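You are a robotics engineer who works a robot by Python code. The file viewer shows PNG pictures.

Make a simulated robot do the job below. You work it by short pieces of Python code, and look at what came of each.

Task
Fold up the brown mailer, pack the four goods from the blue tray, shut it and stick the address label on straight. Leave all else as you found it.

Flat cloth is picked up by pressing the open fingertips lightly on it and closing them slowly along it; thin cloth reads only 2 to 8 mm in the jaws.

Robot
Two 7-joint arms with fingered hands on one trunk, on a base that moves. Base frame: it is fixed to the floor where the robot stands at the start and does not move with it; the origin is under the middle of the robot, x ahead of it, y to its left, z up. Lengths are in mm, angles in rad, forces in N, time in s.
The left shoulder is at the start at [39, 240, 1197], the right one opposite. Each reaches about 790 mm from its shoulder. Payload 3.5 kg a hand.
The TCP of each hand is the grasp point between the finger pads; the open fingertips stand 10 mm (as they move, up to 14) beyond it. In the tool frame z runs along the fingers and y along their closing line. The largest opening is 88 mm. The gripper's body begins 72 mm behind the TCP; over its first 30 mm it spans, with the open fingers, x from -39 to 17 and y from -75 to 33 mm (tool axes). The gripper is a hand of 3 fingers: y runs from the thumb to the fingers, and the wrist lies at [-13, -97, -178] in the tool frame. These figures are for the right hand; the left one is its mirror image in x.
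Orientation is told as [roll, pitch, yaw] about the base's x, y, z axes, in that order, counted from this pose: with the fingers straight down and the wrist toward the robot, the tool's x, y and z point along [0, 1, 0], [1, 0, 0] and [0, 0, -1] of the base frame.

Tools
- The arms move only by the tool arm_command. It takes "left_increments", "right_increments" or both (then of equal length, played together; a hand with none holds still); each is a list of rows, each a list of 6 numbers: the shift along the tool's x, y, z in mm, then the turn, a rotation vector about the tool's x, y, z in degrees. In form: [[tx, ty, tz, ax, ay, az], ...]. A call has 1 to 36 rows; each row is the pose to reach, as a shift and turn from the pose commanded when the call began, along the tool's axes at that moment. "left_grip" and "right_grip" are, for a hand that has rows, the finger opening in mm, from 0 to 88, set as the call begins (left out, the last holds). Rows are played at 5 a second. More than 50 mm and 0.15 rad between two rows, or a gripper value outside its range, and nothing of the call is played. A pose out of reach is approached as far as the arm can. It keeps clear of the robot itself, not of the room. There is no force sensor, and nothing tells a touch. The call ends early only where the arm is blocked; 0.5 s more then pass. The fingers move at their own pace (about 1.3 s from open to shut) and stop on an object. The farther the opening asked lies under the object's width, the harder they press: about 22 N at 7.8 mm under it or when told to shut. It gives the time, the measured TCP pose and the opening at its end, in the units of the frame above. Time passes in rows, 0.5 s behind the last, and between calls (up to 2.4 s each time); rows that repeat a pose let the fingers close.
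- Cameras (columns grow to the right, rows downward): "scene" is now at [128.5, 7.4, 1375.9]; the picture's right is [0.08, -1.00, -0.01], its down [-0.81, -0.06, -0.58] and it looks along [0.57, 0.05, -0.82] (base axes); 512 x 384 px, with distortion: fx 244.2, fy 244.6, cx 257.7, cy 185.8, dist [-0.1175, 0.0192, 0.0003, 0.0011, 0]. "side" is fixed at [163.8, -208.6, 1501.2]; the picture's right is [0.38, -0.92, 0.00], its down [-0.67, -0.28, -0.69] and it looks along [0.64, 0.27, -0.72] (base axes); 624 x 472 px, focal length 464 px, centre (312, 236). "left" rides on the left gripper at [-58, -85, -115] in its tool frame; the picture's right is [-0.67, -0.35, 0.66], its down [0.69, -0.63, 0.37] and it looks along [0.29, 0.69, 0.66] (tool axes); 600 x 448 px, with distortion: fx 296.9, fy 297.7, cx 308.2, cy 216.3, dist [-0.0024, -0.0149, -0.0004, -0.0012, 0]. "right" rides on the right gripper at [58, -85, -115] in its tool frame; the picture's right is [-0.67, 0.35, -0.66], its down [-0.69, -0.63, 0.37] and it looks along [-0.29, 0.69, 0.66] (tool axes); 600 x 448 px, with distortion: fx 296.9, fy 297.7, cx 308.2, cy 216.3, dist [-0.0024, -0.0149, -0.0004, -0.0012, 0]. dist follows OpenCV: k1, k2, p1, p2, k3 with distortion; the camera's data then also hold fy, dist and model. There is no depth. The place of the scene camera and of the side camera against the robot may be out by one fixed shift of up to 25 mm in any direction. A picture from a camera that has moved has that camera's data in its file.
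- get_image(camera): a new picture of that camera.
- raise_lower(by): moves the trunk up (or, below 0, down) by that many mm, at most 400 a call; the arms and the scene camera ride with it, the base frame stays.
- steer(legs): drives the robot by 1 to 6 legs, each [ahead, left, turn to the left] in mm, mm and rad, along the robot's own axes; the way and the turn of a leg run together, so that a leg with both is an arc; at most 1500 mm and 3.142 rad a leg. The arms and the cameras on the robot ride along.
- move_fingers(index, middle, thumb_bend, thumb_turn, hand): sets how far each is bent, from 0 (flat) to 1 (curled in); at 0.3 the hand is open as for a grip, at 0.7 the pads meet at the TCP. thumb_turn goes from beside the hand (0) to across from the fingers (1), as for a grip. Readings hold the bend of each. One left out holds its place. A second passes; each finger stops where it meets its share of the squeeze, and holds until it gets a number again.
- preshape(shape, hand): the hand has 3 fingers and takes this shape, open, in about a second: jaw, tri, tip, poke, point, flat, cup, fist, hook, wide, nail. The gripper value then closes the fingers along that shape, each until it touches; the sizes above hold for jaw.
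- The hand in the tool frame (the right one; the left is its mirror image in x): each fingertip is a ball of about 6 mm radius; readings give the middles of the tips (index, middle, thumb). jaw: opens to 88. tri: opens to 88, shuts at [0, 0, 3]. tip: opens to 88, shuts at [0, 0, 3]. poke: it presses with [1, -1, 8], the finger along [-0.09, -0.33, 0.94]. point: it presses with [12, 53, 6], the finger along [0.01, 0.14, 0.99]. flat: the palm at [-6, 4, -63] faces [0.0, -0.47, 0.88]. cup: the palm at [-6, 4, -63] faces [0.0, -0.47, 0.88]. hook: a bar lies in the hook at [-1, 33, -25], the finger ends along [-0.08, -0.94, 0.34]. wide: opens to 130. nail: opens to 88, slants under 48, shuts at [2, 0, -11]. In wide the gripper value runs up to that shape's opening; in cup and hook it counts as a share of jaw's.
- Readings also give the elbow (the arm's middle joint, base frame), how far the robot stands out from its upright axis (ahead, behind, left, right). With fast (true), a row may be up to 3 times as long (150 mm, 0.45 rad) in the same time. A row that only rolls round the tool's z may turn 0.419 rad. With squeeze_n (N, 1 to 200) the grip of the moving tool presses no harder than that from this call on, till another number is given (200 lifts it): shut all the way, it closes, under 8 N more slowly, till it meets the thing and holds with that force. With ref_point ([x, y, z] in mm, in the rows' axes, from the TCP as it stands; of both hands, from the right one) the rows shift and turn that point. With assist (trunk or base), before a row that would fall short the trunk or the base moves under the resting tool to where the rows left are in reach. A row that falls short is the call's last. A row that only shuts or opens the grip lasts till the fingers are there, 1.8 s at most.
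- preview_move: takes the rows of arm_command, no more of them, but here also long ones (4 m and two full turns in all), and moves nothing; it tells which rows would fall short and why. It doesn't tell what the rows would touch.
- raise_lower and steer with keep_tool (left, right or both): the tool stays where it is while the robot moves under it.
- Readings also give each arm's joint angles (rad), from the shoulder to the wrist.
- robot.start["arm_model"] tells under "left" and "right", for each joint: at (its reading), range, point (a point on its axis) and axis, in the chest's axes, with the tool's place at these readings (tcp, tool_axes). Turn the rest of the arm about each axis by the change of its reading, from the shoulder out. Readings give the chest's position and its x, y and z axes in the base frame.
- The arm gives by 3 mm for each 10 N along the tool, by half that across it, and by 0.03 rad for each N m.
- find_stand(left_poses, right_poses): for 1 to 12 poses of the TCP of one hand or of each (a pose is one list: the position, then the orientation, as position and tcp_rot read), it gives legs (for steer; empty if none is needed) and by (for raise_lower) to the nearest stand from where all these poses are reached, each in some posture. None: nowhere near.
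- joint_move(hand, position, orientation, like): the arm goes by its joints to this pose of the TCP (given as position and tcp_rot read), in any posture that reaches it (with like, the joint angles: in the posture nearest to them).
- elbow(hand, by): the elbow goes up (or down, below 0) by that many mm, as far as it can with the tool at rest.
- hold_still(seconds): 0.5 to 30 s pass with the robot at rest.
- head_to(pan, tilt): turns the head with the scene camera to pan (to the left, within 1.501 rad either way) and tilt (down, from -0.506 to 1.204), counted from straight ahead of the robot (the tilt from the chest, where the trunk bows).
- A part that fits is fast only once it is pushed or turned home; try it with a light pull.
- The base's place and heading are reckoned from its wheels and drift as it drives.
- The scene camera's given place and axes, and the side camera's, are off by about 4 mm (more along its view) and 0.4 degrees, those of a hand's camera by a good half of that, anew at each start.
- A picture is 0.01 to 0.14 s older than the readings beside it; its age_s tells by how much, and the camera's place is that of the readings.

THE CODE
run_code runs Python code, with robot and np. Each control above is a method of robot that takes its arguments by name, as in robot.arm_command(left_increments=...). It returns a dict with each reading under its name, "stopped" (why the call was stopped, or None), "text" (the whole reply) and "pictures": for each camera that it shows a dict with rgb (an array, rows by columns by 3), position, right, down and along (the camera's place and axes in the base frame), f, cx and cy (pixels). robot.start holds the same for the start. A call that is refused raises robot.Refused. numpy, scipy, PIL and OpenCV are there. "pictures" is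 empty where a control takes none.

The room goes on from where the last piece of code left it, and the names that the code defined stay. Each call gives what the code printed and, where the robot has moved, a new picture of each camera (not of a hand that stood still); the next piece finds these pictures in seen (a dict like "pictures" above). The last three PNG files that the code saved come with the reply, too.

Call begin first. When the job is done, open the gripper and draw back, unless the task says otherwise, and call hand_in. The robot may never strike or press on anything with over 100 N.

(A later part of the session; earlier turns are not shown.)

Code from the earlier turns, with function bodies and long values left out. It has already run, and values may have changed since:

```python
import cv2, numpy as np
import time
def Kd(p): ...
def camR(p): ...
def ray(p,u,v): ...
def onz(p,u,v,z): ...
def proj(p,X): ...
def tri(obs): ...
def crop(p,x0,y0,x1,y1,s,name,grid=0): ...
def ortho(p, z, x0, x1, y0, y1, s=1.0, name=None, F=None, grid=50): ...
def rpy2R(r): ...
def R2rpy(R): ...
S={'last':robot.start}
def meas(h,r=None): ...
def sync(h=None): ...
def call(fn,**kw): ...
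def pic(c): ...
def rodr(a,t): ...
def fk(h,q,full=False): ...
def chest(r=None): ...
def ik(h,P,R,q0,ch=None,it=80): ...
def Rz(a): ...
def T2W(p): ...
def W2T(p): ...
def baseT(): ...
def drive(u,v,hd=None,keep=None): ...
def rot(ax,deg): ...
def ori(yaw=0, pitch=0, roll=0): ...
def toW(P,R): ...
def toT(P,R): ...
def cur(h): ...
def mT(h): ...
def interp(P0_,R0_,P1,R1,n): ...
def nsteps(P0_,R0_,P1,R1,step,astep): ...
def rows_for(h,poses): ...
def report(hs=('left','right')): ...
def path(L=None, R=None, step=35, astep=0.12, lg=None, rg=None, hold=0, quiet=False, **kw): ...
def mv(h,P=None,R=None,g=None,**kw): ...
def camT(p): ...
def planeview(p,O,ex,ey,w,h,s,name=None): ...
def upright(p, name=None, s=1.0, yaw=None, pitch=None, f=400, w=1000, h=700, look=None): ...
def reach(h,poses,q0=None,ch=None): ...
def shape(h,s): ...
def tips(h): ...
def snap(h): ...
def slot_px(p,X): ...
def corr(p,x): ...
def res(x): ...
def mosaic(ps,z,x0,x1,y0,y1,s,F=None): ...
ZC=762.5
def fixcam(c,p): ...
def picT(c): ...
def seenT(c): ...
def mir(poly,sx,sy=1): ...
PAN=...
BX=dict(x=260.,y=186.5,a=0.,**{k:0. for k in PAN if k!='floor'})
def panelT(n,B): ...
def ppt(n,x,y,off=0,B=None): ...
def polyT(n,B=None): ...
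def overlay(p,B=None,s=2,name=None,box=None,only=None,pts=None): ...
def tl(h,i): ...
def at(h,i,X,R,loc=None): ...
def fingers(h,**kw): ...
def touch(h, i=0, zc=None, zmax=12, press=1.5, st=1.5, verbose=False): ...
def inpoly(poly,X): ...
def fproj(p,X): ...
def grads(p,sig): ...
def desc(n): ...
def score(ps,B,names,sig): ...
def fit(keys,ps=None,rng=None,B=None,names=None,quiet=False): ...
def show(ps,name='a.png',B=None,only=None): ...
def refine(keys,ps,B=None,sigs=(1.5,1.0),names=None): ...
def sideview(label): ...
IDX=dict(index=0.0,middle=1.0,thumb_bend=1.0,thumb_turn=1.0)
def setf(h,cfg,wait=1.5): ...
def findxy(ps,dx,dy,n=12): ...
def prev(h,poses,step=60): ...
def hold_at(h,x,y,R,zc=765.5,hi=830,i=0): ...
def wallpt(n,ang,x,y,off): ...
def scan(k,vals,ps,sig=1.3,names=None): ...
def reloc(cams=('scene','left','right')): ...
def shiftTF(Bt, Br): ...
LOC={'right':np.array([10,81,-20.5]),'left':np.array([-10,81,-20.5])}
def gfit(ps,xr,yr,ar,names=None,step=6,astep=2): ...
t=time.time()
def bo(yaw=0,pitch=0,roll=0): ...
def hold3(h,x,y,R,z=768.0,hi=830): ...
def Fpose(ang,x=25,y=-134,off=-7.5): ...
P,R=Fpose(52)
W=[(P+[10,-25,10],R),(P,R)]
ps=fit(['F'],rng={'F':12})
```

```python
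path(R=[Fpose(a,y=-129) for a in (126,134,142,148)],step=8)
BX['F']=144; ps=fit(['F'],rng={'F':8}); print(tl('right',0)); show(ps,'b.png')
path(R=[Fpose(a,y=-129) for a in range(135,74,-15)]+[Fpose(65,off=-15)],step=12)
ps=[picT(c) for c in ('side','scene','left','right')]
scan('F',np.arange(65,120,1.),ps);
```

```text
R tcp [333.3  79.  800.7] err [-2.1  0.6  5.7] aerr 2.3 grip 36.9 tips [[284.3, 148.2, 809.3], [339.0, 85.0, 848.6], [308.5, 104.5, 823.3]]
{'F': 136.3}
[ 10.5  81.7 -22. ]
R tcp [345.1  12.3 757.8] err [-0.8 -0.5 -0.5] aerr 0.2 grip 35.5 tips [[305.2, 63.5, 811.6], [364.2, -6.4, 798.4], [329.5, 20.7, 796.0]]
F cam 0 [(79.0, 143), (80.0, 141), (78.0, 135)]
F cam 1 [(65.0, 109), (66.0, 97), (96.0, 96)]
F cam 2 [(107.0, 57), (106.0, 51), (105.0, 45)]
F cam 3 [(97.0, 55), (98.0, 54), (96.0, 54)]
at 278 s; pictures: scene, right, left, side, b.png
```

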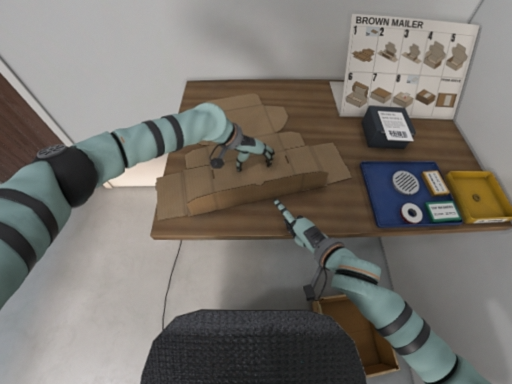

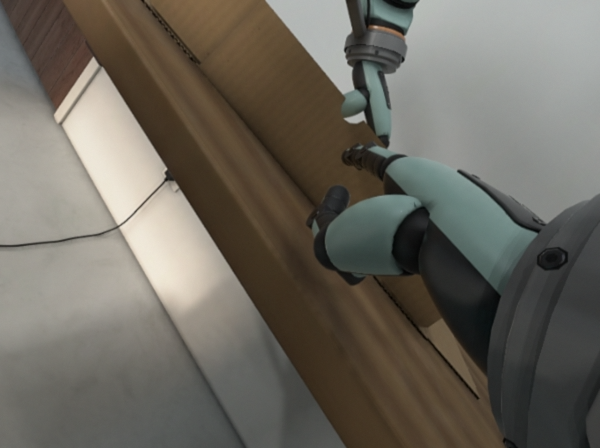

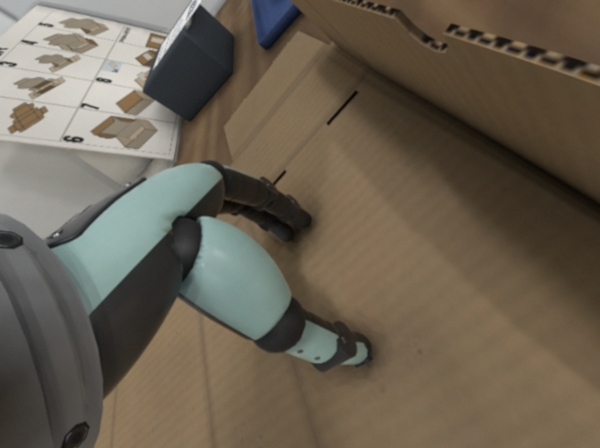

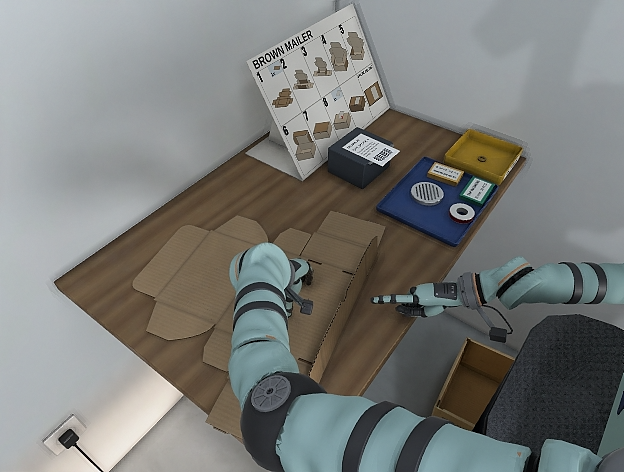

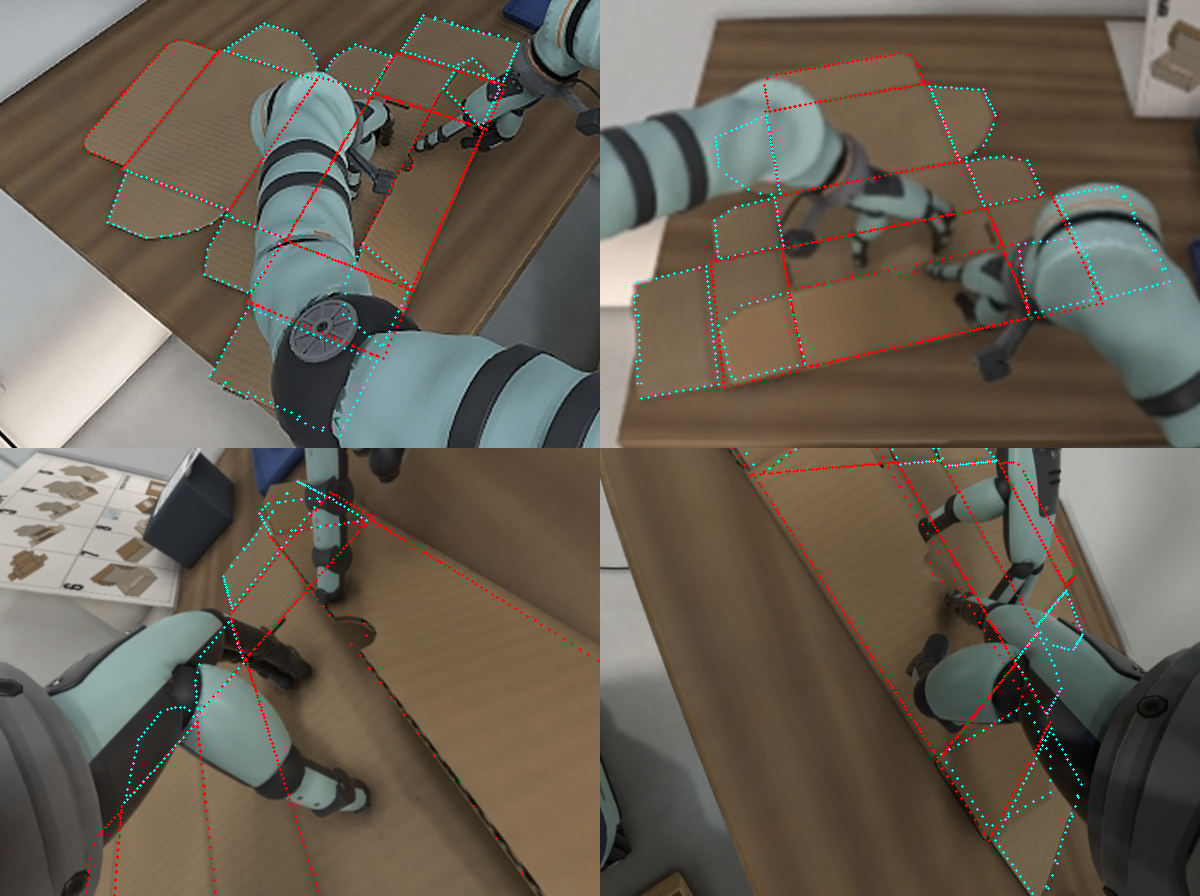

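```python
P,R=cur('left'); path(L=[(P+[0,0,30],R),(P+[-20,0,110],R),([110,100,890],bo(-70,0,0))],R=[(cur('right')[0]+[20,-10,20],None),([450,60,850],bo(40,0,0)),([450,150,870],bo(70,0,0))])
ps=[picT(c) for c in ('side','scene','left','right')]
BX['F']=98; refine(['x','y','a'],ps); scan('F',np.arange(85,115,1.),ps); fit(['F'],ps,rng={'F':8}); refine(['x','y','a','F','eFL','eFR'],ps); show(ps)
```

```text
L tcp [109.7 100.8 890.4] err [-0.3  0.8  0.4] aerr 0.5 grip 69.6 tips [[146.1, 118.5, 887.3], [138.8, 131.3, 888.1], [74.8, 76.7, 888.0]]
R tcp [448.6 149.3 869. ] err [-1.4 -0.7 -1. ] aerr 0.3 grip 35.8 tips [[366.7, 147.8, 888.8], [454.4, 156.5, 916.7], [417.5, 142.9, 896.7]]
{'x': 255.1, 'y': 166.5, 'a': 13.3} 1531
F cam 0 [(96.0, 104), (91.0, 102), (97.0, 102)]
F cam 1 [(95.0, 96), (96.0, 96), (97.0, 94)]
F cam 2 [(93.0, 84), (94.0, 84), (91.0, 77)]
F cam 3 [(95.0, 93), (94.0, 90), (92.0, 85)]
{'F': 94.5}
{'x': 255.1, 'y': 167.1, 'a': 13.4, 'F': 93.9, 'eFL': -3.4, 'eFR': -1.7} 1677
at 281 s; pictures: scene, right, left, side, a.png
```

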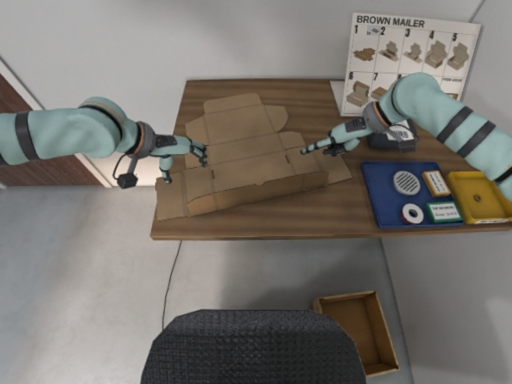

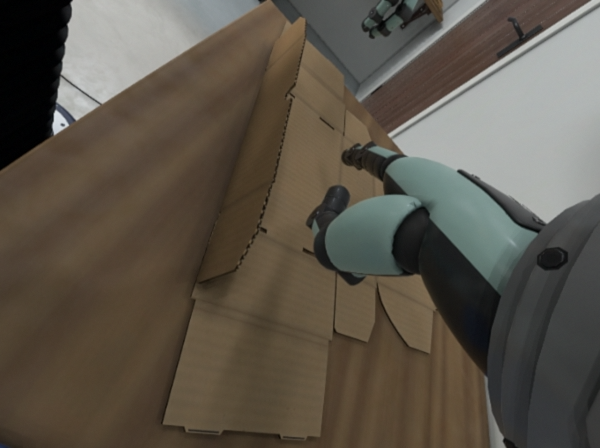

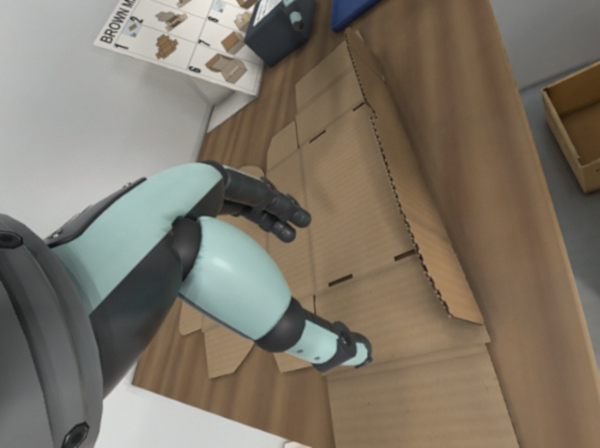

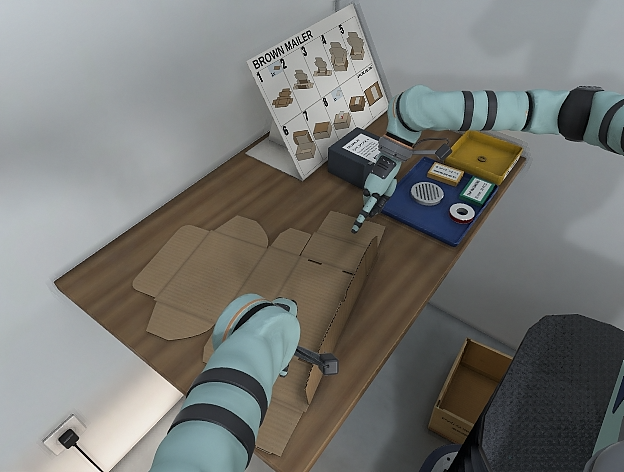

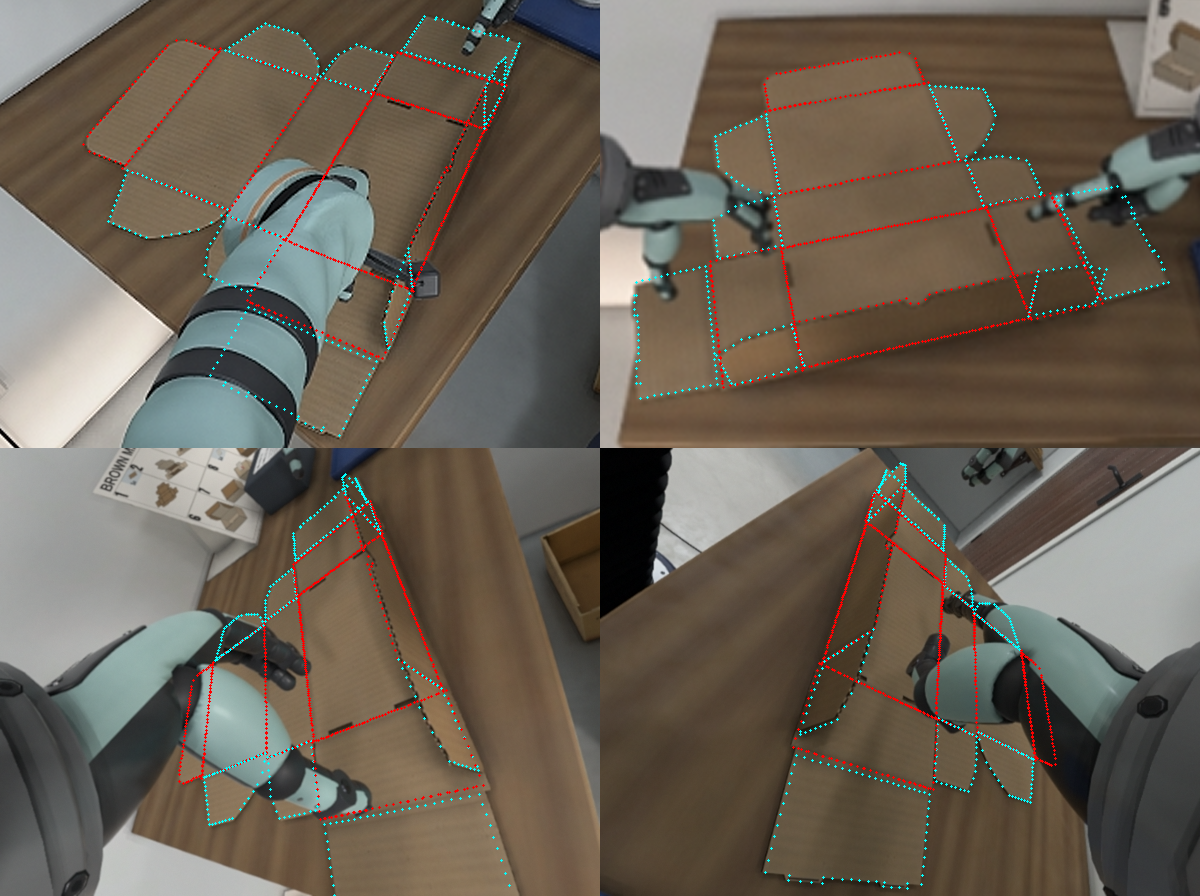

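```python
BX['eFL']=BX['eFR']=0
path(L=[([0,60,900],ori(-40,0,0))],R=[([380,90,900],bo(0,0,0))],quiet=True)
shape('right','jaw'); mv('right',g=35,hold=6,quiet=True)
g=ppt('F',38,-124); R=bo(0,0,0); print(g)
path(R=[(g+[0,0,50],R),(g,R)],step=15)
mv('right',g=0,hold=6,squeeze_n=15)
print(S['last']['right_fingertips'])
def carry(h,x,y,a,n=8,dz=0,step=10):
    # slide the box to a new pose with the hand that holds it
    P,R=cur(h); loc=rot('z',-BX['a'])@(P-[BX['x'],BX['y'],0]); Rl=rot('z',-BX['a'])@R; W=[]
    for t in np.linspace(0,1,n+1)[1:]:
        aa=BX['a']+(a-BX['a'])*t; c=np.array([BX['x']+(x-BX['x'])*t,BX['y']+(y-BX['y'])*t,dz])
        W.append((c+rot('z',aa)@loc,rot('z',aa)@Rl))
    path(**{'L' if h=='left' else 'R':W},step=step,astep=0.04); BX.update(x=x,y=y,a=a)
carry('right',138,125,0)
ps=[picT(c) for c in ('side','scene','left','right')]
gfit(ps[:2],(126,150),(113,137),(-8,8)); refine(['x','y','a','F'],ps); show(ps)
```

```text
[307.7 110.4 814.6]
R tcp [308.1 110.6 813.1] err [ 0.4  0.2 -1.5] aerr 0.3 grip 36.3 tips [[297.5, 132.6, 809.9], [311.3, 136.4, 810.4], [314.1, 87.7, 811.4]]
R tcp [308.2 110.6 813.2] err [ 0.5  0.2 -1.4] aerr 0.3 grip 0.3 tips [[303.2, 112.6, 810.0], [316.5, 116.6, 809.8], [310.5, 104.2, 811.4]]
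[[4.3, 3.1, 3.2], [-9.5, 3.9, 3.4], [-0.8, -6.8, 1.8]]
R tcp [174.2  57.5 812.5] err [-1.8 -0.1 -2.1] aerr 0.3 grip 0.3 tips [[169.7, 60.3, 808.9], [182.9, 60.8, 808.7], [174.4, 50.4, 810.5]]
{'x': 135.9, 'y': 128.6, 'a': -1.0} 733
{'x': 135.1, 'y': 128.6, 'a': -1.2, 'F': 102.3} 1219
at 298 s; pictures: scene, right, left, side, a.png
```

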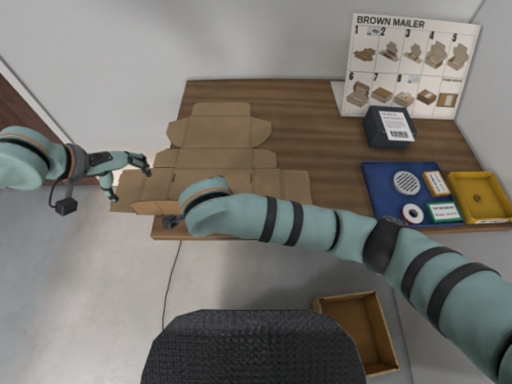

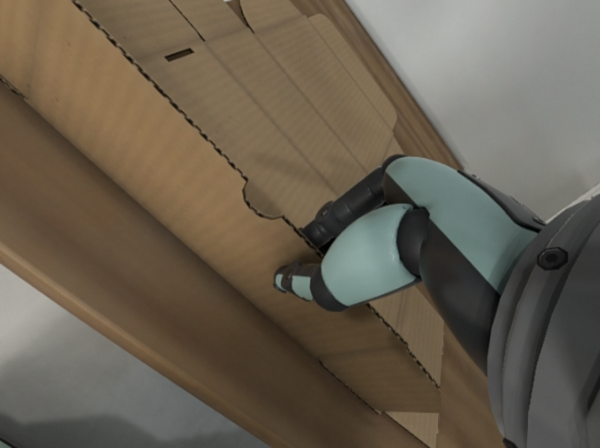

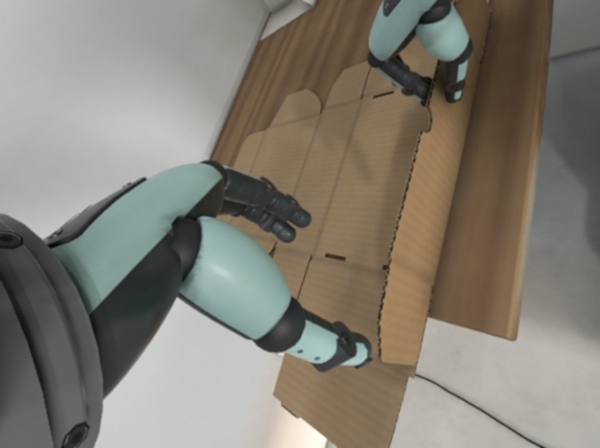

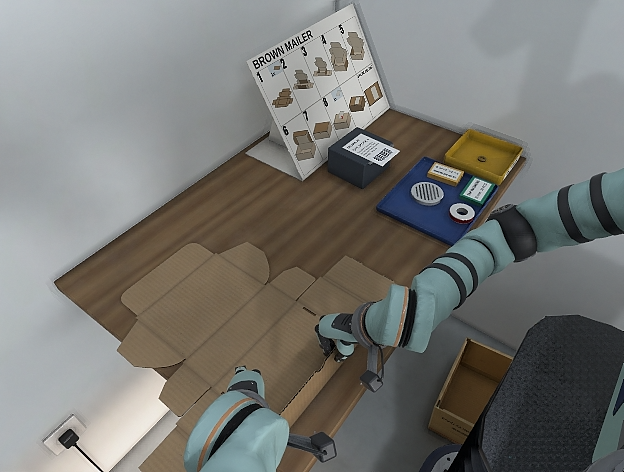

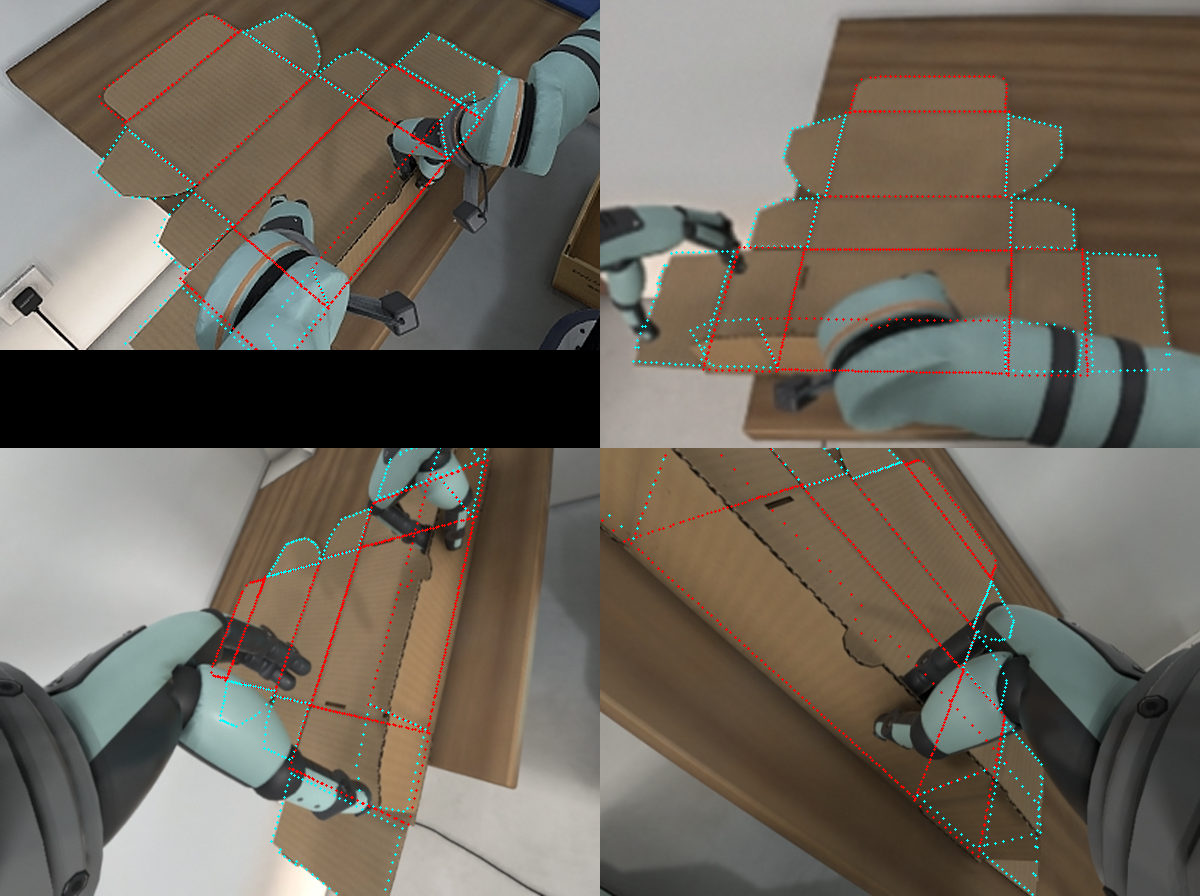

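```python
mv('right',g=40,hold=4,quiet=True)
path(L=[([30,20,960],ori(-30,0,0))],R=[(cur('right')[0]+[0,0,80],None),([400,60,960],ori(20,0,0))],quiet=True)
drive(130,-315)
r=call('raise_lower',by=-70); sync(); report(); print(W2T(S['last']['chest position']))
BX['F']=93
Bs,Br=reloc()
def knee(a,b,l1,l2,out):
    d=b-a; L=np.linalg.norm(d); e=d/L
    if L>=l1+l2: return a+e*L*l1/(l1+l2)
    x=(l1*l1-l2*l2+L*L)/(2*L); n=out-(out@e)*e; n/=np.linalg.norm(n)
    return a+e*x+n*np.sqrt(max(l1*l1-x*x,0))
def spheres(h,ft=None):
    m=np.array([1 if h=='right' else -1,1,1.]); ft=np.array(ft if ft is not None else S['last'][h+'_fingertips'],float)*m; out=[]
    def seg(nm,a,b,r0,r1,n):
        for t in np.linspace(0,1,n): out.append((nm,(np.array(a)+(np.array(b)-np.array(a))*t)*m,r0+(r1-r0)*t))
    for nm,k,t in (('idx',np.array([7,26,-68.]),ft[0]),('mid',np.array([-9,28,-66.]),ft[1])):
        kn=knee(k,t,41,33,np.array([0,1,-.2])); seg(nm,k,kn,8,8,5); seg(nm,kn,t+(kn-t)*.4,8,7,3); out.append((nm+'tip',t*m,6.3))
    b=np.array([5,-20,-84.]); kn=knee(b,ft[2],40,47,np.array([.3,-1,.3])); seg('th',b,kn,13,11,4); seg('th',kn,ft[2]+(kn-ft[2])*.3,10,8,4); out.append(('thtip',ft[2]*m,6.5))
    for x in (-12,8): seg('palm',[x,-42,-103],[x,18,-75],13,11,5)
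    seg('wrist',[-13,-64,-134],[-13,-97,-178],36,48,3); seg('cam',[25,-80,-135],[62,-90,-120],10,19,3)
    return out
def pdist(n,B,X):
    R,t=panelT(n,B); Xl=(X-t)@R; Q=np.array(PAN[n][3],float); Q2=np.roll(Q,-1,0); d=Q2-Q
    w=Xl[:,None,:2]-Q[None]; s=np.clip((w*d).sum(2)/(d*d).sum(1),0,1); e=np.linalg.norm(w-s[...,None]*d,axis=2).min(1)
    e[inpoly(Q,Xl[:,:2])]=0; return np.hypot(e,Xl[:,2])-0.8
OBST={'table':([0,0,730],[1000,605,761]),'tray':([565,12,761],[820,218,778]),'disp':([610,265,761],[735,385,835]),'card':([545,410,761],[960,605,1020])}
def clear(h,P,R,B=None,ft=None,thr=6):
    B=B or BX; sp=spheres(h,ft); X=np.array([P+R@s[1] for s in sp]); rad=np.array([s[2] for s in sp]); res={}
    D={n:pdist(n,B,X) for n in PAN}
    for n,(lo,hi) in OBST.items(): D[n]=np.linalg.norm(np.maximum(np.maximum(np.array(lo)-X,X-np.array(hi)),0),axis=1)
    for n,d in D.items():
        for i in np.where(d-rad<thr)[0]:
            k=sp[i][0]+'/'+n; res[k]=min(res.get(k,99),round(float(d[i]-rad[i])))
    return res
def handgap(PL,RL,PR,RR,fl=None,fr=None):
    a=spheres('left',fl); b=spheres('right',fr); A=np.array([PL+RL@s[1] for s in a]); Bq=np.array([PR+RR@s[1] for s in b])
    D=np.linalg.norm(A[:,None]-Bq[None],axis=2)-np.array([s[2] for s in a])[:,None]-np.array([s[2] for s in b])[None]
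    i,j=np.unravel_index(D.argmin(),D.shape); return round(D.min()),a[i][0],b[j][0]
```

```text
base [ 127.7 -315.8   89.4]
L tcp [-93.9  66.8 865.7] err [0. 0. 0.] aerr 0.0 grip 69.6 tips [[-69.3, 98.6, 860.4], [-81.5, 106.9, 860.7], [-114.4, 29.6, 865.8]]
R tcp [275.9 101.5 890.7] err [0. 0. 0.] aerr 0.0 grip 39.8 tips [[262.3, 124.1, 887.5], [276.1, 130.1, 888.2], [285.0, 76.2, 888.7]]
[ 126.2 -277.  1093.6]
{'x': 135.5, 'y': 128.3, 'a': -1.3} 519
{'x': 137.2, 'y': 128.3, 'a': -0.4} 1016
at 306 s; pictures: scene, right, left, side
```

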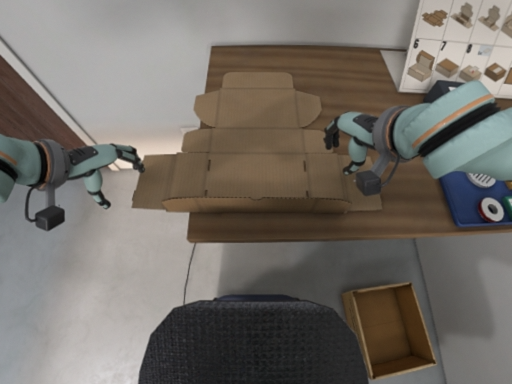

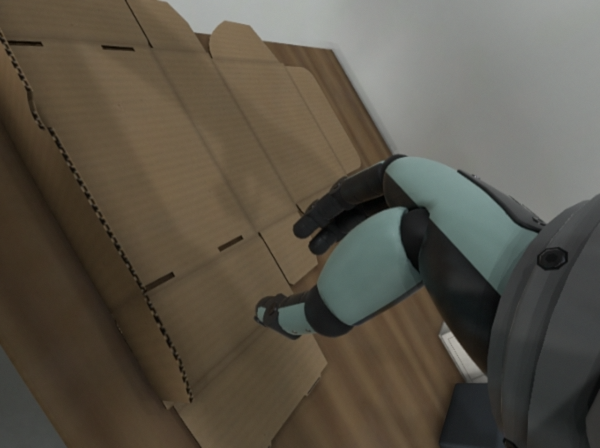

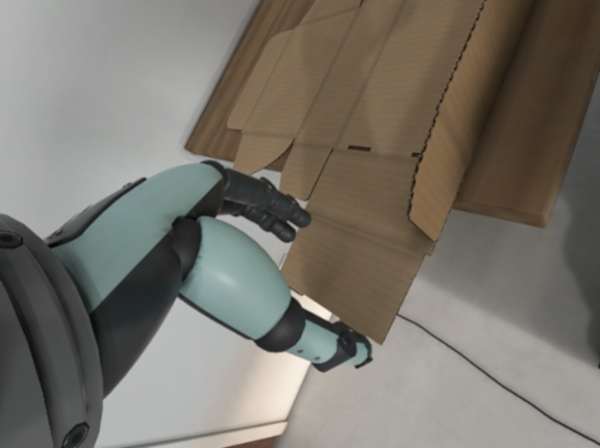

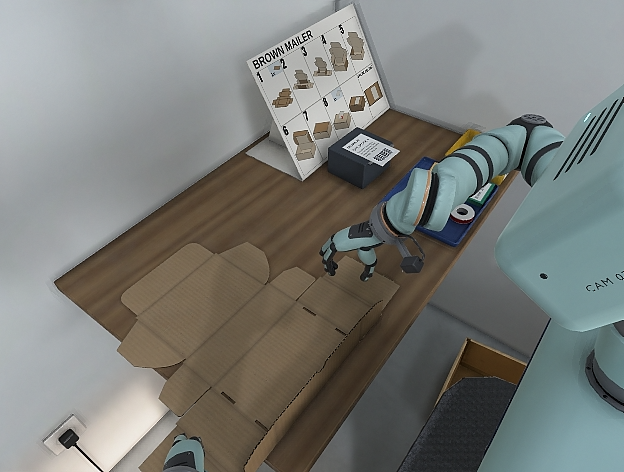

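```python
Bs['x']-=0.5; shiftTF(Bs,Br); BX.update({k:Bs[k] for k in 'xya'})
setf('left',IDX)
FIDX={'right':[[10,81,-20.5],[-8,-6,-48],[10,30,-28]],'left':[[-10,81,-20.5],[8,-6,-48],[-10,30,-28]]}
def Bstate(b,x,y=225):
    f=min(1,max(b,0)/42); d=y-144.5; r=y-71
    return {**BX,'B':b,'lid':f*45*d/r-3*min(1,f*4)*np.cos(np.radians(b)),'dL':f*max(0,-x-102.5)/r*71}
def Bpose(b,y=225):
    x=np.interp(b,[0,20,45,70],[-152,-150,-85,-30]); B=Bstate(b,x,y)
    X=ppt('dL' if x<-102.5 else 'lid',x,y,-7.5,B)
    yaw=np.interp(b,[0,20,60,100,135],[-65,-70,-100,-115,-112]); pit=np.interp(b,[0,20,60,100,135],[45,43,35,25,5])
    return at('left',0,X,bo(yaw,pit,0),LOC['left']),B
(P,R),_=Bpose(0)
P=P-[0,0,7]
W=[([-130,200,900],bo(-60,30,0)),(P+[-50,-15,70],R),(P+[-50,-15,0],R),(P,R)]
for w in W: print(clear('left',np.array(w[0]),w[1]))
for b in (0,10,20,30,45,60,80,100,120,135):
    (P1,R1),B=Bpose(b); print(b,P1,clear('left',P1,R1,B))
reach('left',W+[Bpose(b)[0] for b in (20,45,70,100,135)])
prev('left',W+[Bpose(b)[0] for b in (20,45,70,100,135)])
```

```text
left [0.0, 0.96, 1.0, 0.93] [[-9.6, 82.0, -21.6], [7.9, -11.4, -43.7], [-8.8, 30.7, -29.0]]
{}
{}
{}
{'idx/dL': 4, 'idxtip/dL': 6, 'idxtip/table': 6}
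0 [-55.1 348.5 682.4] {'idx/dL': -3, 'idxtip/dL': -1, 'idxtip/table': 6}
10 [-56.1 347.5 718.4] {'idx/dL': -3, 'idxtip/dL': -1}
20 [-56.9 336.8 755.9] {'idx/dL': -3, 'idxtip/dL': -1}
30 [-34.1 327.2 782.5] {'idx/dL': -6, 'idxtip/dL': 0}
45 [  2.4 302.2 818.4] {'idx/lid': -2, 'idxtip/lid': 0, 'idx/dL': -4, 'palm/dL': -5}
60 [ 34.3 276.2 840.8] {'idx/lid': 2, 'idxtip/lid': 1}
80 [ 53.2 230.6 856. ] {'idx/lid': 5, 'idxtip/lid': 1}
100 [ 51.8 185.9 852.2] {'idxtip/lid': 1}
120 [ 41.4 141.3 838.7] {'idxtip/lid': 2}
135 [ 35.3 114.9 819.9] {'idxtip/lid': 2}
left [-130.  200.  900.] err (0, 0) q [0.38, 1.01, 0.01, 1.85, 2.17, -1.15, -0.51] elbow [-366.3 -138.7  933.2]
left [-105.1  333.5  745.4] err (np.float64(0.2), np.float64(0.0)) q [0.97, 0.51, -0.01, 0.39, 2.47, -1.62, -1.41] elbow [-214.6   16.1  922.4]
left [-105.1  333.5  675.4] err (np.float64(40.2), np.float64(0.9)) q [0.89, 0.51, -0.38, 0.39, 2.81, -1.52, -1.59] elbow [-212.2   -0.8  900.3]
left [-55.1 348.5 675.4] err (np.float64(42.3), np.float64(2.2)) q [0.94, 0.45, -0.47, 0.39, 2.81, -1.4, -1.64] elbow [-189.8    7.7  900.3]
left [-56.9 336.8 755.9] err (np.float64(17.3), np.float64(1.2)) q [1.02, 0.56, -0.51, 0.47, 2.8, -1.47, -1.45] elbow [-211.7   24.2  932.1]
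left [  2.4 302.2 818.4] err (np.float64(0.2), np.float64(0.0)) q [1.1, 0.62, -0.63, 0.75, 2.77, -1.59, -1.18] elbow [-219.2   35.3  955. ]
left [ 54.5 253.5 850.7] err (np.float64(0.1), np.float64(0.0)) q [1.16, 0.63, -0.73, 0.98, 2.74, -1.66, -1.02] elbow [-216.    44.1  969.3]
left [ 51.8 185.9 852.2] err (0, 0) q [1.11, 0.75, -0.8, 1.32, 2.69, -1.67, -0.92] elbow [-248.6   30.8  972.9]
left [ 35.3 114.9 819.9] err (np.float64(0.1), np.float64(0.0)) q [1.06, 0.94, -0.92, 1.84, 2.23, -1.4, -0.64] elbow [-297.7    5.4  988.8]
left 20 left hand would fall short: row 8, 9, 10, 11 (row 8: the arm is stretched; short by 27.0 mm and 0.0 rad; another posture of the arm reaches the last pose; with assist the robot looks for a place from which the rows are in reach)
at 309 s; pictures: scene, left, side
```

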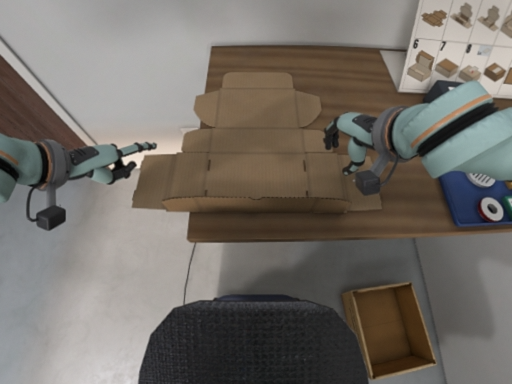

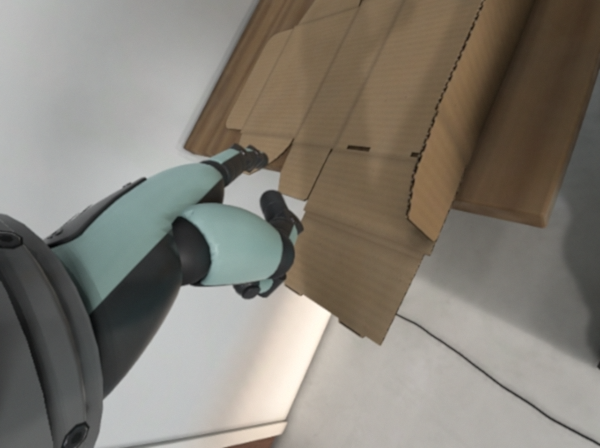

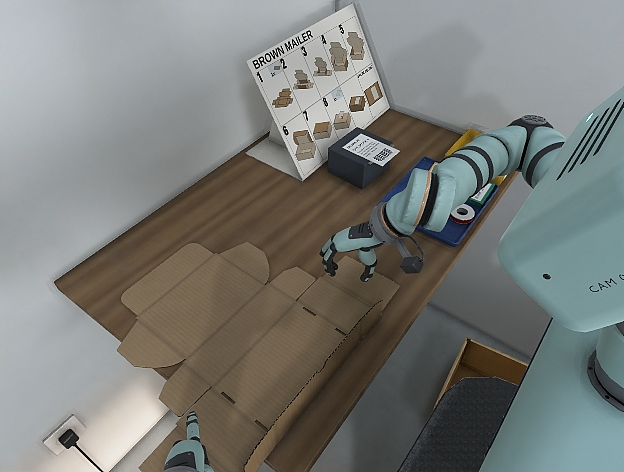

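```python
drive(baseT()[0],baseT()[1]+55)
Bs,Br=reloc()
def Bpose(b,y=220):
    x=np.interp(b,[0,25,45,70],[-152,-148,-90,-35]); B=Bstate(b,x,y)
    X=ppt('dL' if x<-102.5 else 'lid',x,y,-7.5,B)
    yaw=np.interp(b,[0,15,45,100,135],[-55,-65,-105,-115,-112]); pit=np.interp(b,[0,20,45,60,100,135],[46,46,42,35,25,5])
    return at('left',0,X,bo(yaw,pit,0),LOC['left']),B
(P,R),_=Bpose(0); P=P-[0,0,8]
W=[([-130,220,900],bo(-55,30,0)),(P+[-45,-10,70],R),(P+[-45,-10,0],R),(P,R)]
for w in W: print(clear('left',np.array(w[0]),w[1]))
for b in (0,10,20,30,45,60,80,100,120,135):
    (P1,R1),B=Bpose(b); print(b,P1,clear('left',P1,R1,B))
reach('left',W+[Bpose(b)[0] for b in (20,45,70,100,135)])
prev('left',W+[Bpose(b)[0] for b in (20,45,70,100,135)])
```

```text
base [ 116.6 -261.2   88.4]
{'x': 135.4, 'y': 128.3, 'a': -1.3} 523
{'x': 132.3, 'y': 128.3, 'a': -2.0} 1089
{}
{}
{}
{'idx/dL': 5}
0 [-52.1 336.8 681.7] {'idx/dL': -3, 'idxtip/dL': 0}
10 [-52.5 339.3 715.6] {'idx/dL': -3, 'idxtip/dL': 0}
20 [-52.4 335.1 750.8] {'idx/dL': -1, 'idxtip/dL': 0}
30 [-39.1 328.8 778.1] {'idx/dL': 0, 'idxtip/dL': 1}
45 [  6.8 313.7 810. ] {'idx/lid': 2, 'idxtip/lid': 1, 'idx/dL': 2}
60 [ 32.5 283.3 835.6] {'idx/lid': 4, 'idxtip/lid': 1}
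80 [ 50.3 236.3 851.2] {'idxtip/lid': 1}
100 [ 46.9 189.7 848.5] {'idxtip/lid': 1}
120 [ 36.5 146.2 836.6] {'idxtip/lid': 1}
135 [ 30.4 120.1 819.2] {'idxtip/lid': 1}
left [-130.  220.  900.] err (0, 0) q [0.2, 1.06, 0.09, 2.04, 2.04, -1.0, -0.42] elbow [-381.  -126.3  938.4]
left [-97.1 326.8 743.7] err (np.float64(0.3), np.float64(0.0)) q [0.47, 0.5, 0.02, 1.23, 2.26, -1.17, -1.23] elbow [-249.5  -55.2  838. ]
left [-97.1 326.8 673.7] err (np.float64(0.1), np.float64(0.0)) q [0.55, 0.41, 0.06, 0.88, 2.34, -1.29, -1.48] elbow [-221.2  -33.4  835.7]
left [-52.1 336.8 673.7] err (0, 0) q [0.57, 0.34, 0.02, 0.91, 2.26, -1.19, -1.49] elbow [-200.2  -28.3  831. ]
left [-52.4 335.1 750.8] err (np.float64(0.1), np.float64(0.0)) q [0.71, 0.48, -0.07, 0.93, 2.41, -1.51, -1.23] elbow [-227.2    9.6  866.3]
left [  6.8 313.7 810. ] err (np.float64(0.1), np.float64(0.0)) q [1.14, 0.43, -0.28, 0.5, 2.72, -2.19, -1.01] elbow [-171.6  101.3  949.8]
left [ 52.3 260.  845.7] err (np.float64(0.2), np.float64(0.0)) q [0.96, 0.51, -0.37, 1.19, 2.54, -1.93, -0.75] elbow [-207.5   66.5  913.4]
left [ 46.9 189.7 848.5] err (0, 0) q [0.83, 0.61, -0.42, 1.58, 2.48, -1.89, -0.61] elbow [-243.7   37.7  901. ]
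left [ 30.4 120.1 819.2] err (np.float64(0.1), np.float64(0.0)) q [0.72, 0.74, -0.52, 2.03, 2.13, -1.81, -0.33] elbow [-282.4    6.7  900. ]
left 20 every row is in reach
at 310 s; pictures: scene, right, left, side
```

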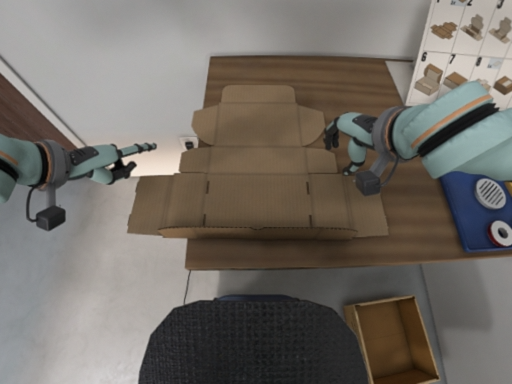

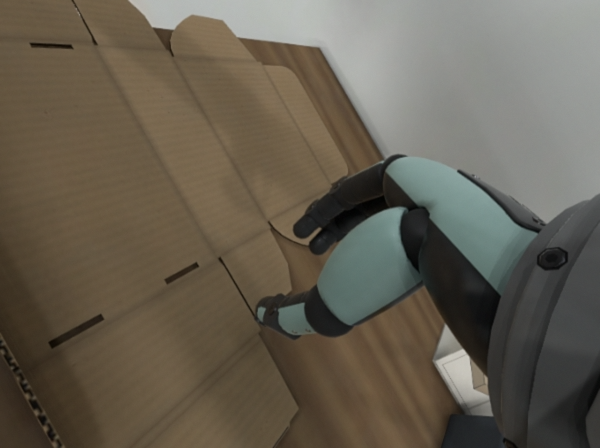

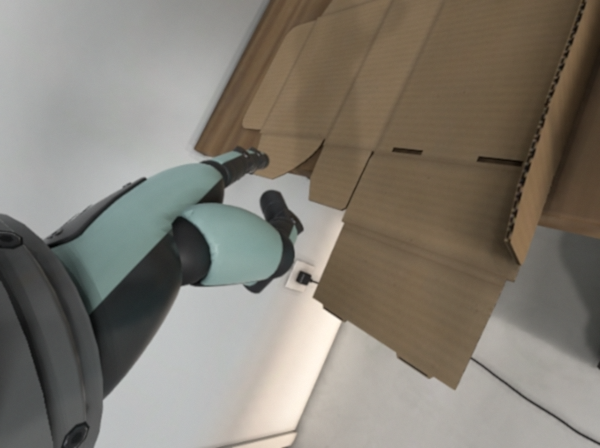

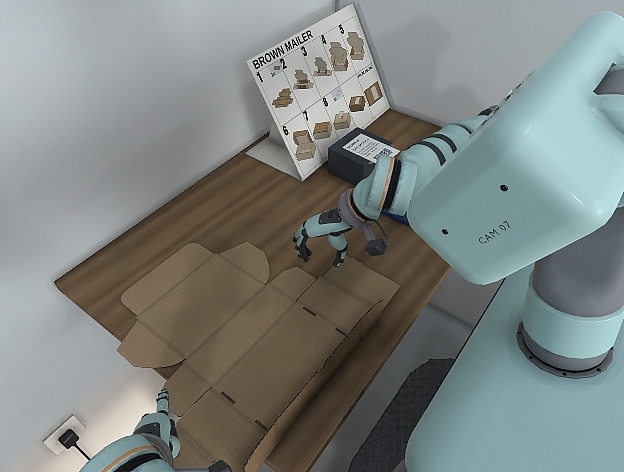

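```python
Bs['x']-=0.5; shiftTF(Bs,Br); BX.update({k:Bs[k] for k in 'xya'})
mv('right',g=70,hold=3,quiet=True)
RH=bo(68,0,0); a=ppt('floor',20,8)
print(clear('right',np.array([a[0],a[1],772]),RH,{**BX,'B':100,'lid':20}))
prev('right',[([a[0],a[1],870],RH),([a[0],a[1],765],RH)])
hold3('right',20,8,RH,z=764.5,hi=870)
(P,R),_=Bpose(0); P=P-[0,0,8]
W=[([-130,220,900],bo(-55,30,0)),(P+[-45,-10,70],R),(P+[-45,-10,0],R),(P,R)]
path(L=W)
path(L=[Bpose(b)[0] for b in range(0,31,5)],step=10)
BX.update(Bpose(30)[1]); ps=fit(['B','lid','dL'],rng={'B':12,'lid':12}); refine(['B','lid','dL'],ps); show(ps); print(tl('left',0))
```

```text
{'idxtip/floor': 1, 'midtip/floor': 0, 'thtip/floor': 1, 'wrist/lid': -35, 'wrist/tuck': -31, 'wrist/dR': -38, 'idxtip/table': 2, 'midtip/table': 2, 'thtip/table': 3}
right 5 every row is in reach
R tcp [156.  138.  771.2] err [0.9 2.1 6.7] aerr 0.4 grip 67.9 tips [[116.1, 149.8, 768.8], [123.4, 162.9, 769.2], [194.9, 121.0, 769.1]]
[[4.8, 41.3, 2.5], [-10.1, 39.8, 2.2], [0.4, -42.4, 1.9]]
L tcp [-53.  337.9 674.2] err [-0.9  0.9  0.5] aerr 0.3 grip 35.8 tips [[-13.4, 352.5, 746.9], [-89.2, 323.3, 703.5], [-47.5, 330.8, 716.4]]
L tcp [-39.6 331.  777.8] err [-0.5  2.1 -0.3] aerr 0.2 grip 31.1 tips [[3.4, 329.3, 839.8], [-77.6, 336.5, 808.0], [-37.4, 322.3, 820.0]]
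{'B': 23.2, 'lid': 12.6, 'dL': 31.7}
{'B': 28.3, 'lid': 4.5, 'dL': 28.9} 1241
[ -4.6  74.  -14.3]
at 324 s; pictures: scene, right, left, side, a.png
```

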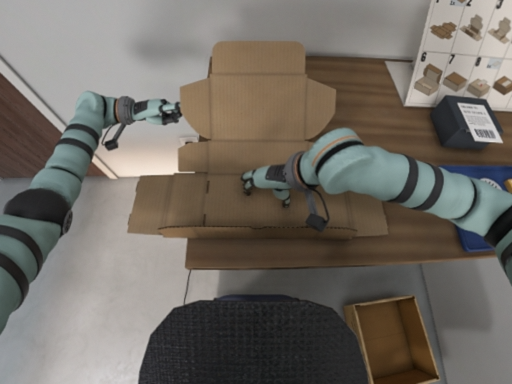

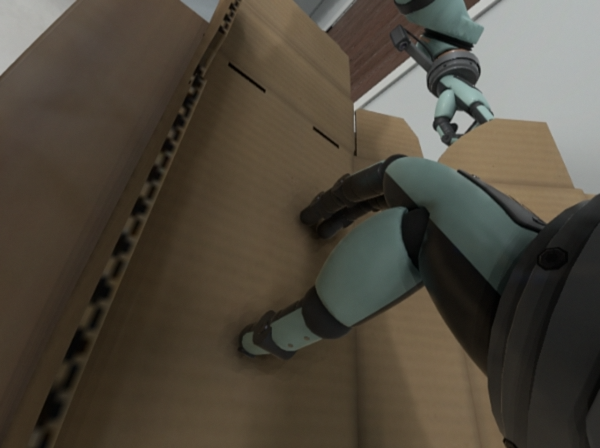

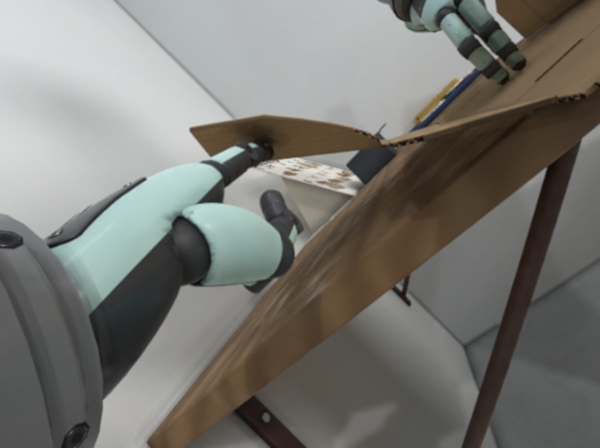

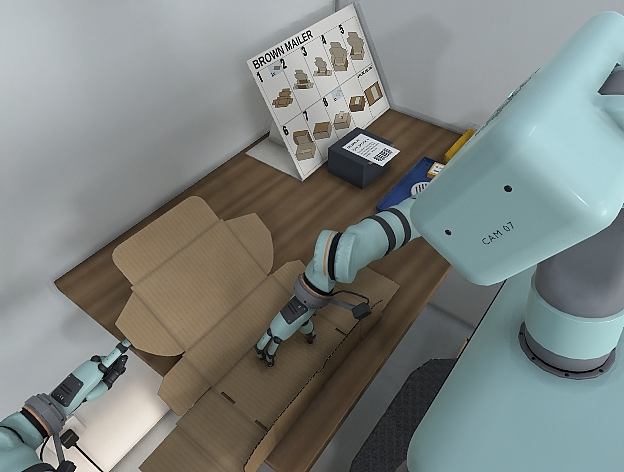

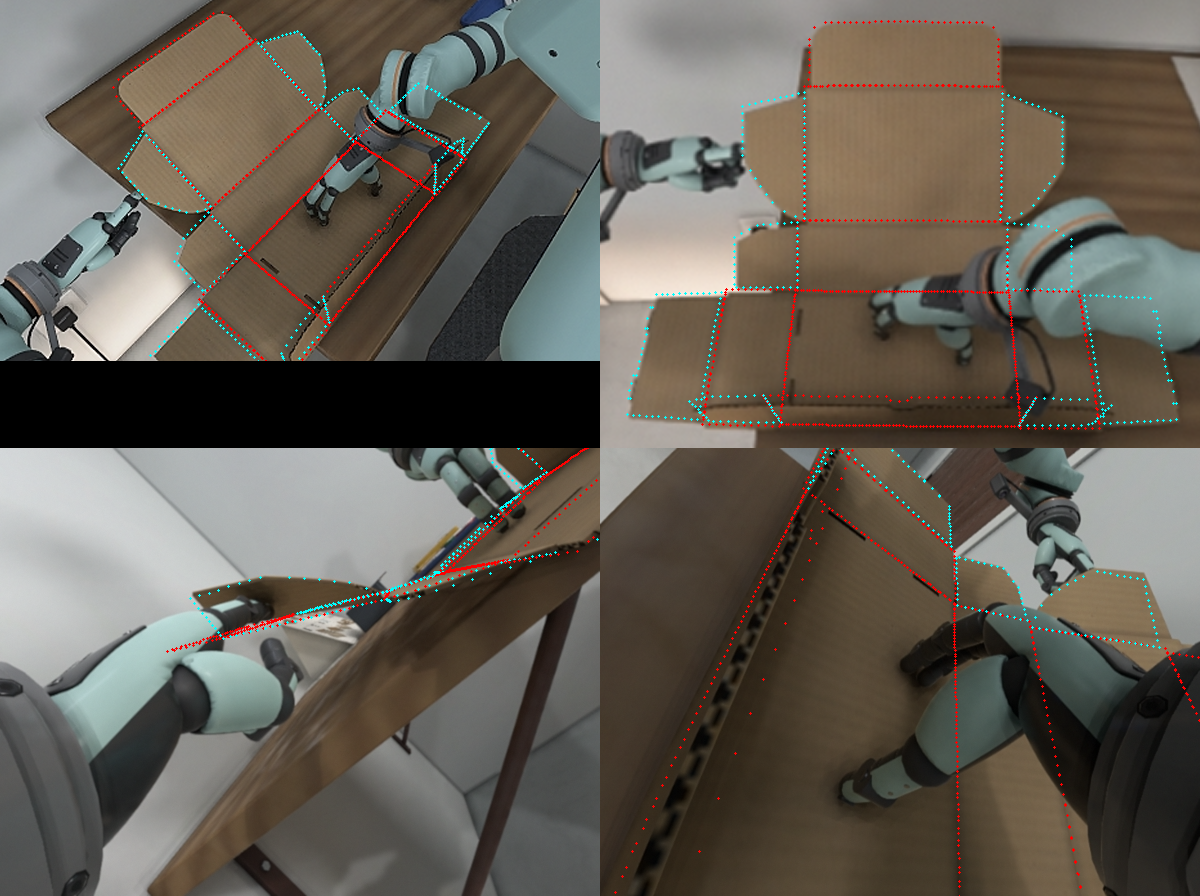

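```python
def Bpose(b,y=220,lf=None):
    x=np.interp(b,[0,25,45,70],[-152,-148,-90,-35]); B=Bstate(b,x,y); B['lid']=np.interp(b,[0,30,60],[0,10,14]) if lf is None else lf
    X=ppt('dL' if x<-102.5 else 'lid',x,y,-7.5,B)
    yaw=np.interp(b,[0,15,45,100,135],[-55,-65,-105,-115,-112]); pit=np.interp(b,[0,20,45,60,100,135],[46,46,42,35,25,5])
    return at('left',0,X,bo(yaw,pit,0),LOC['left']),B
path(L=[Bpose(b)[0] for b in range(35,81,5)],step=10)
BX.update(Bpose(80)[1]); BX['F']=89
ps=fit(['B','lid','dL','F'],rng={'B':14,'lid':14,'F':6}); refine(['x','y','a','B','lid'],ps); show(ps); print(tl('left',0))
```

```text
NOTE ['left hand out of reach, approached as far as the arm can: row 5 (row 5: the arm is stretched; short by 9.0 mm and 0.052 rad)']
L tcp [ -9.9 329.8 793.2] err [-60.4  82.4 -58.5] aerr 18.6 grip 33.3 tips [[33.8, 314.1, 858.2], [-44.8, 343.9, 824.3], [-8.6, 321.0, 835.4]]
{'B': 92.2, 'lid': 24.5, 'dL': -24.1, 'F': 85.4}
{'x': 138.6, 'y': 128.5, 'a': -1.2, 'B': 92.0, 'lid': 25.1} 931
[ -8.9  77.7 -16.4]
at 327 s; pictures: scene, left, side, a.png
```

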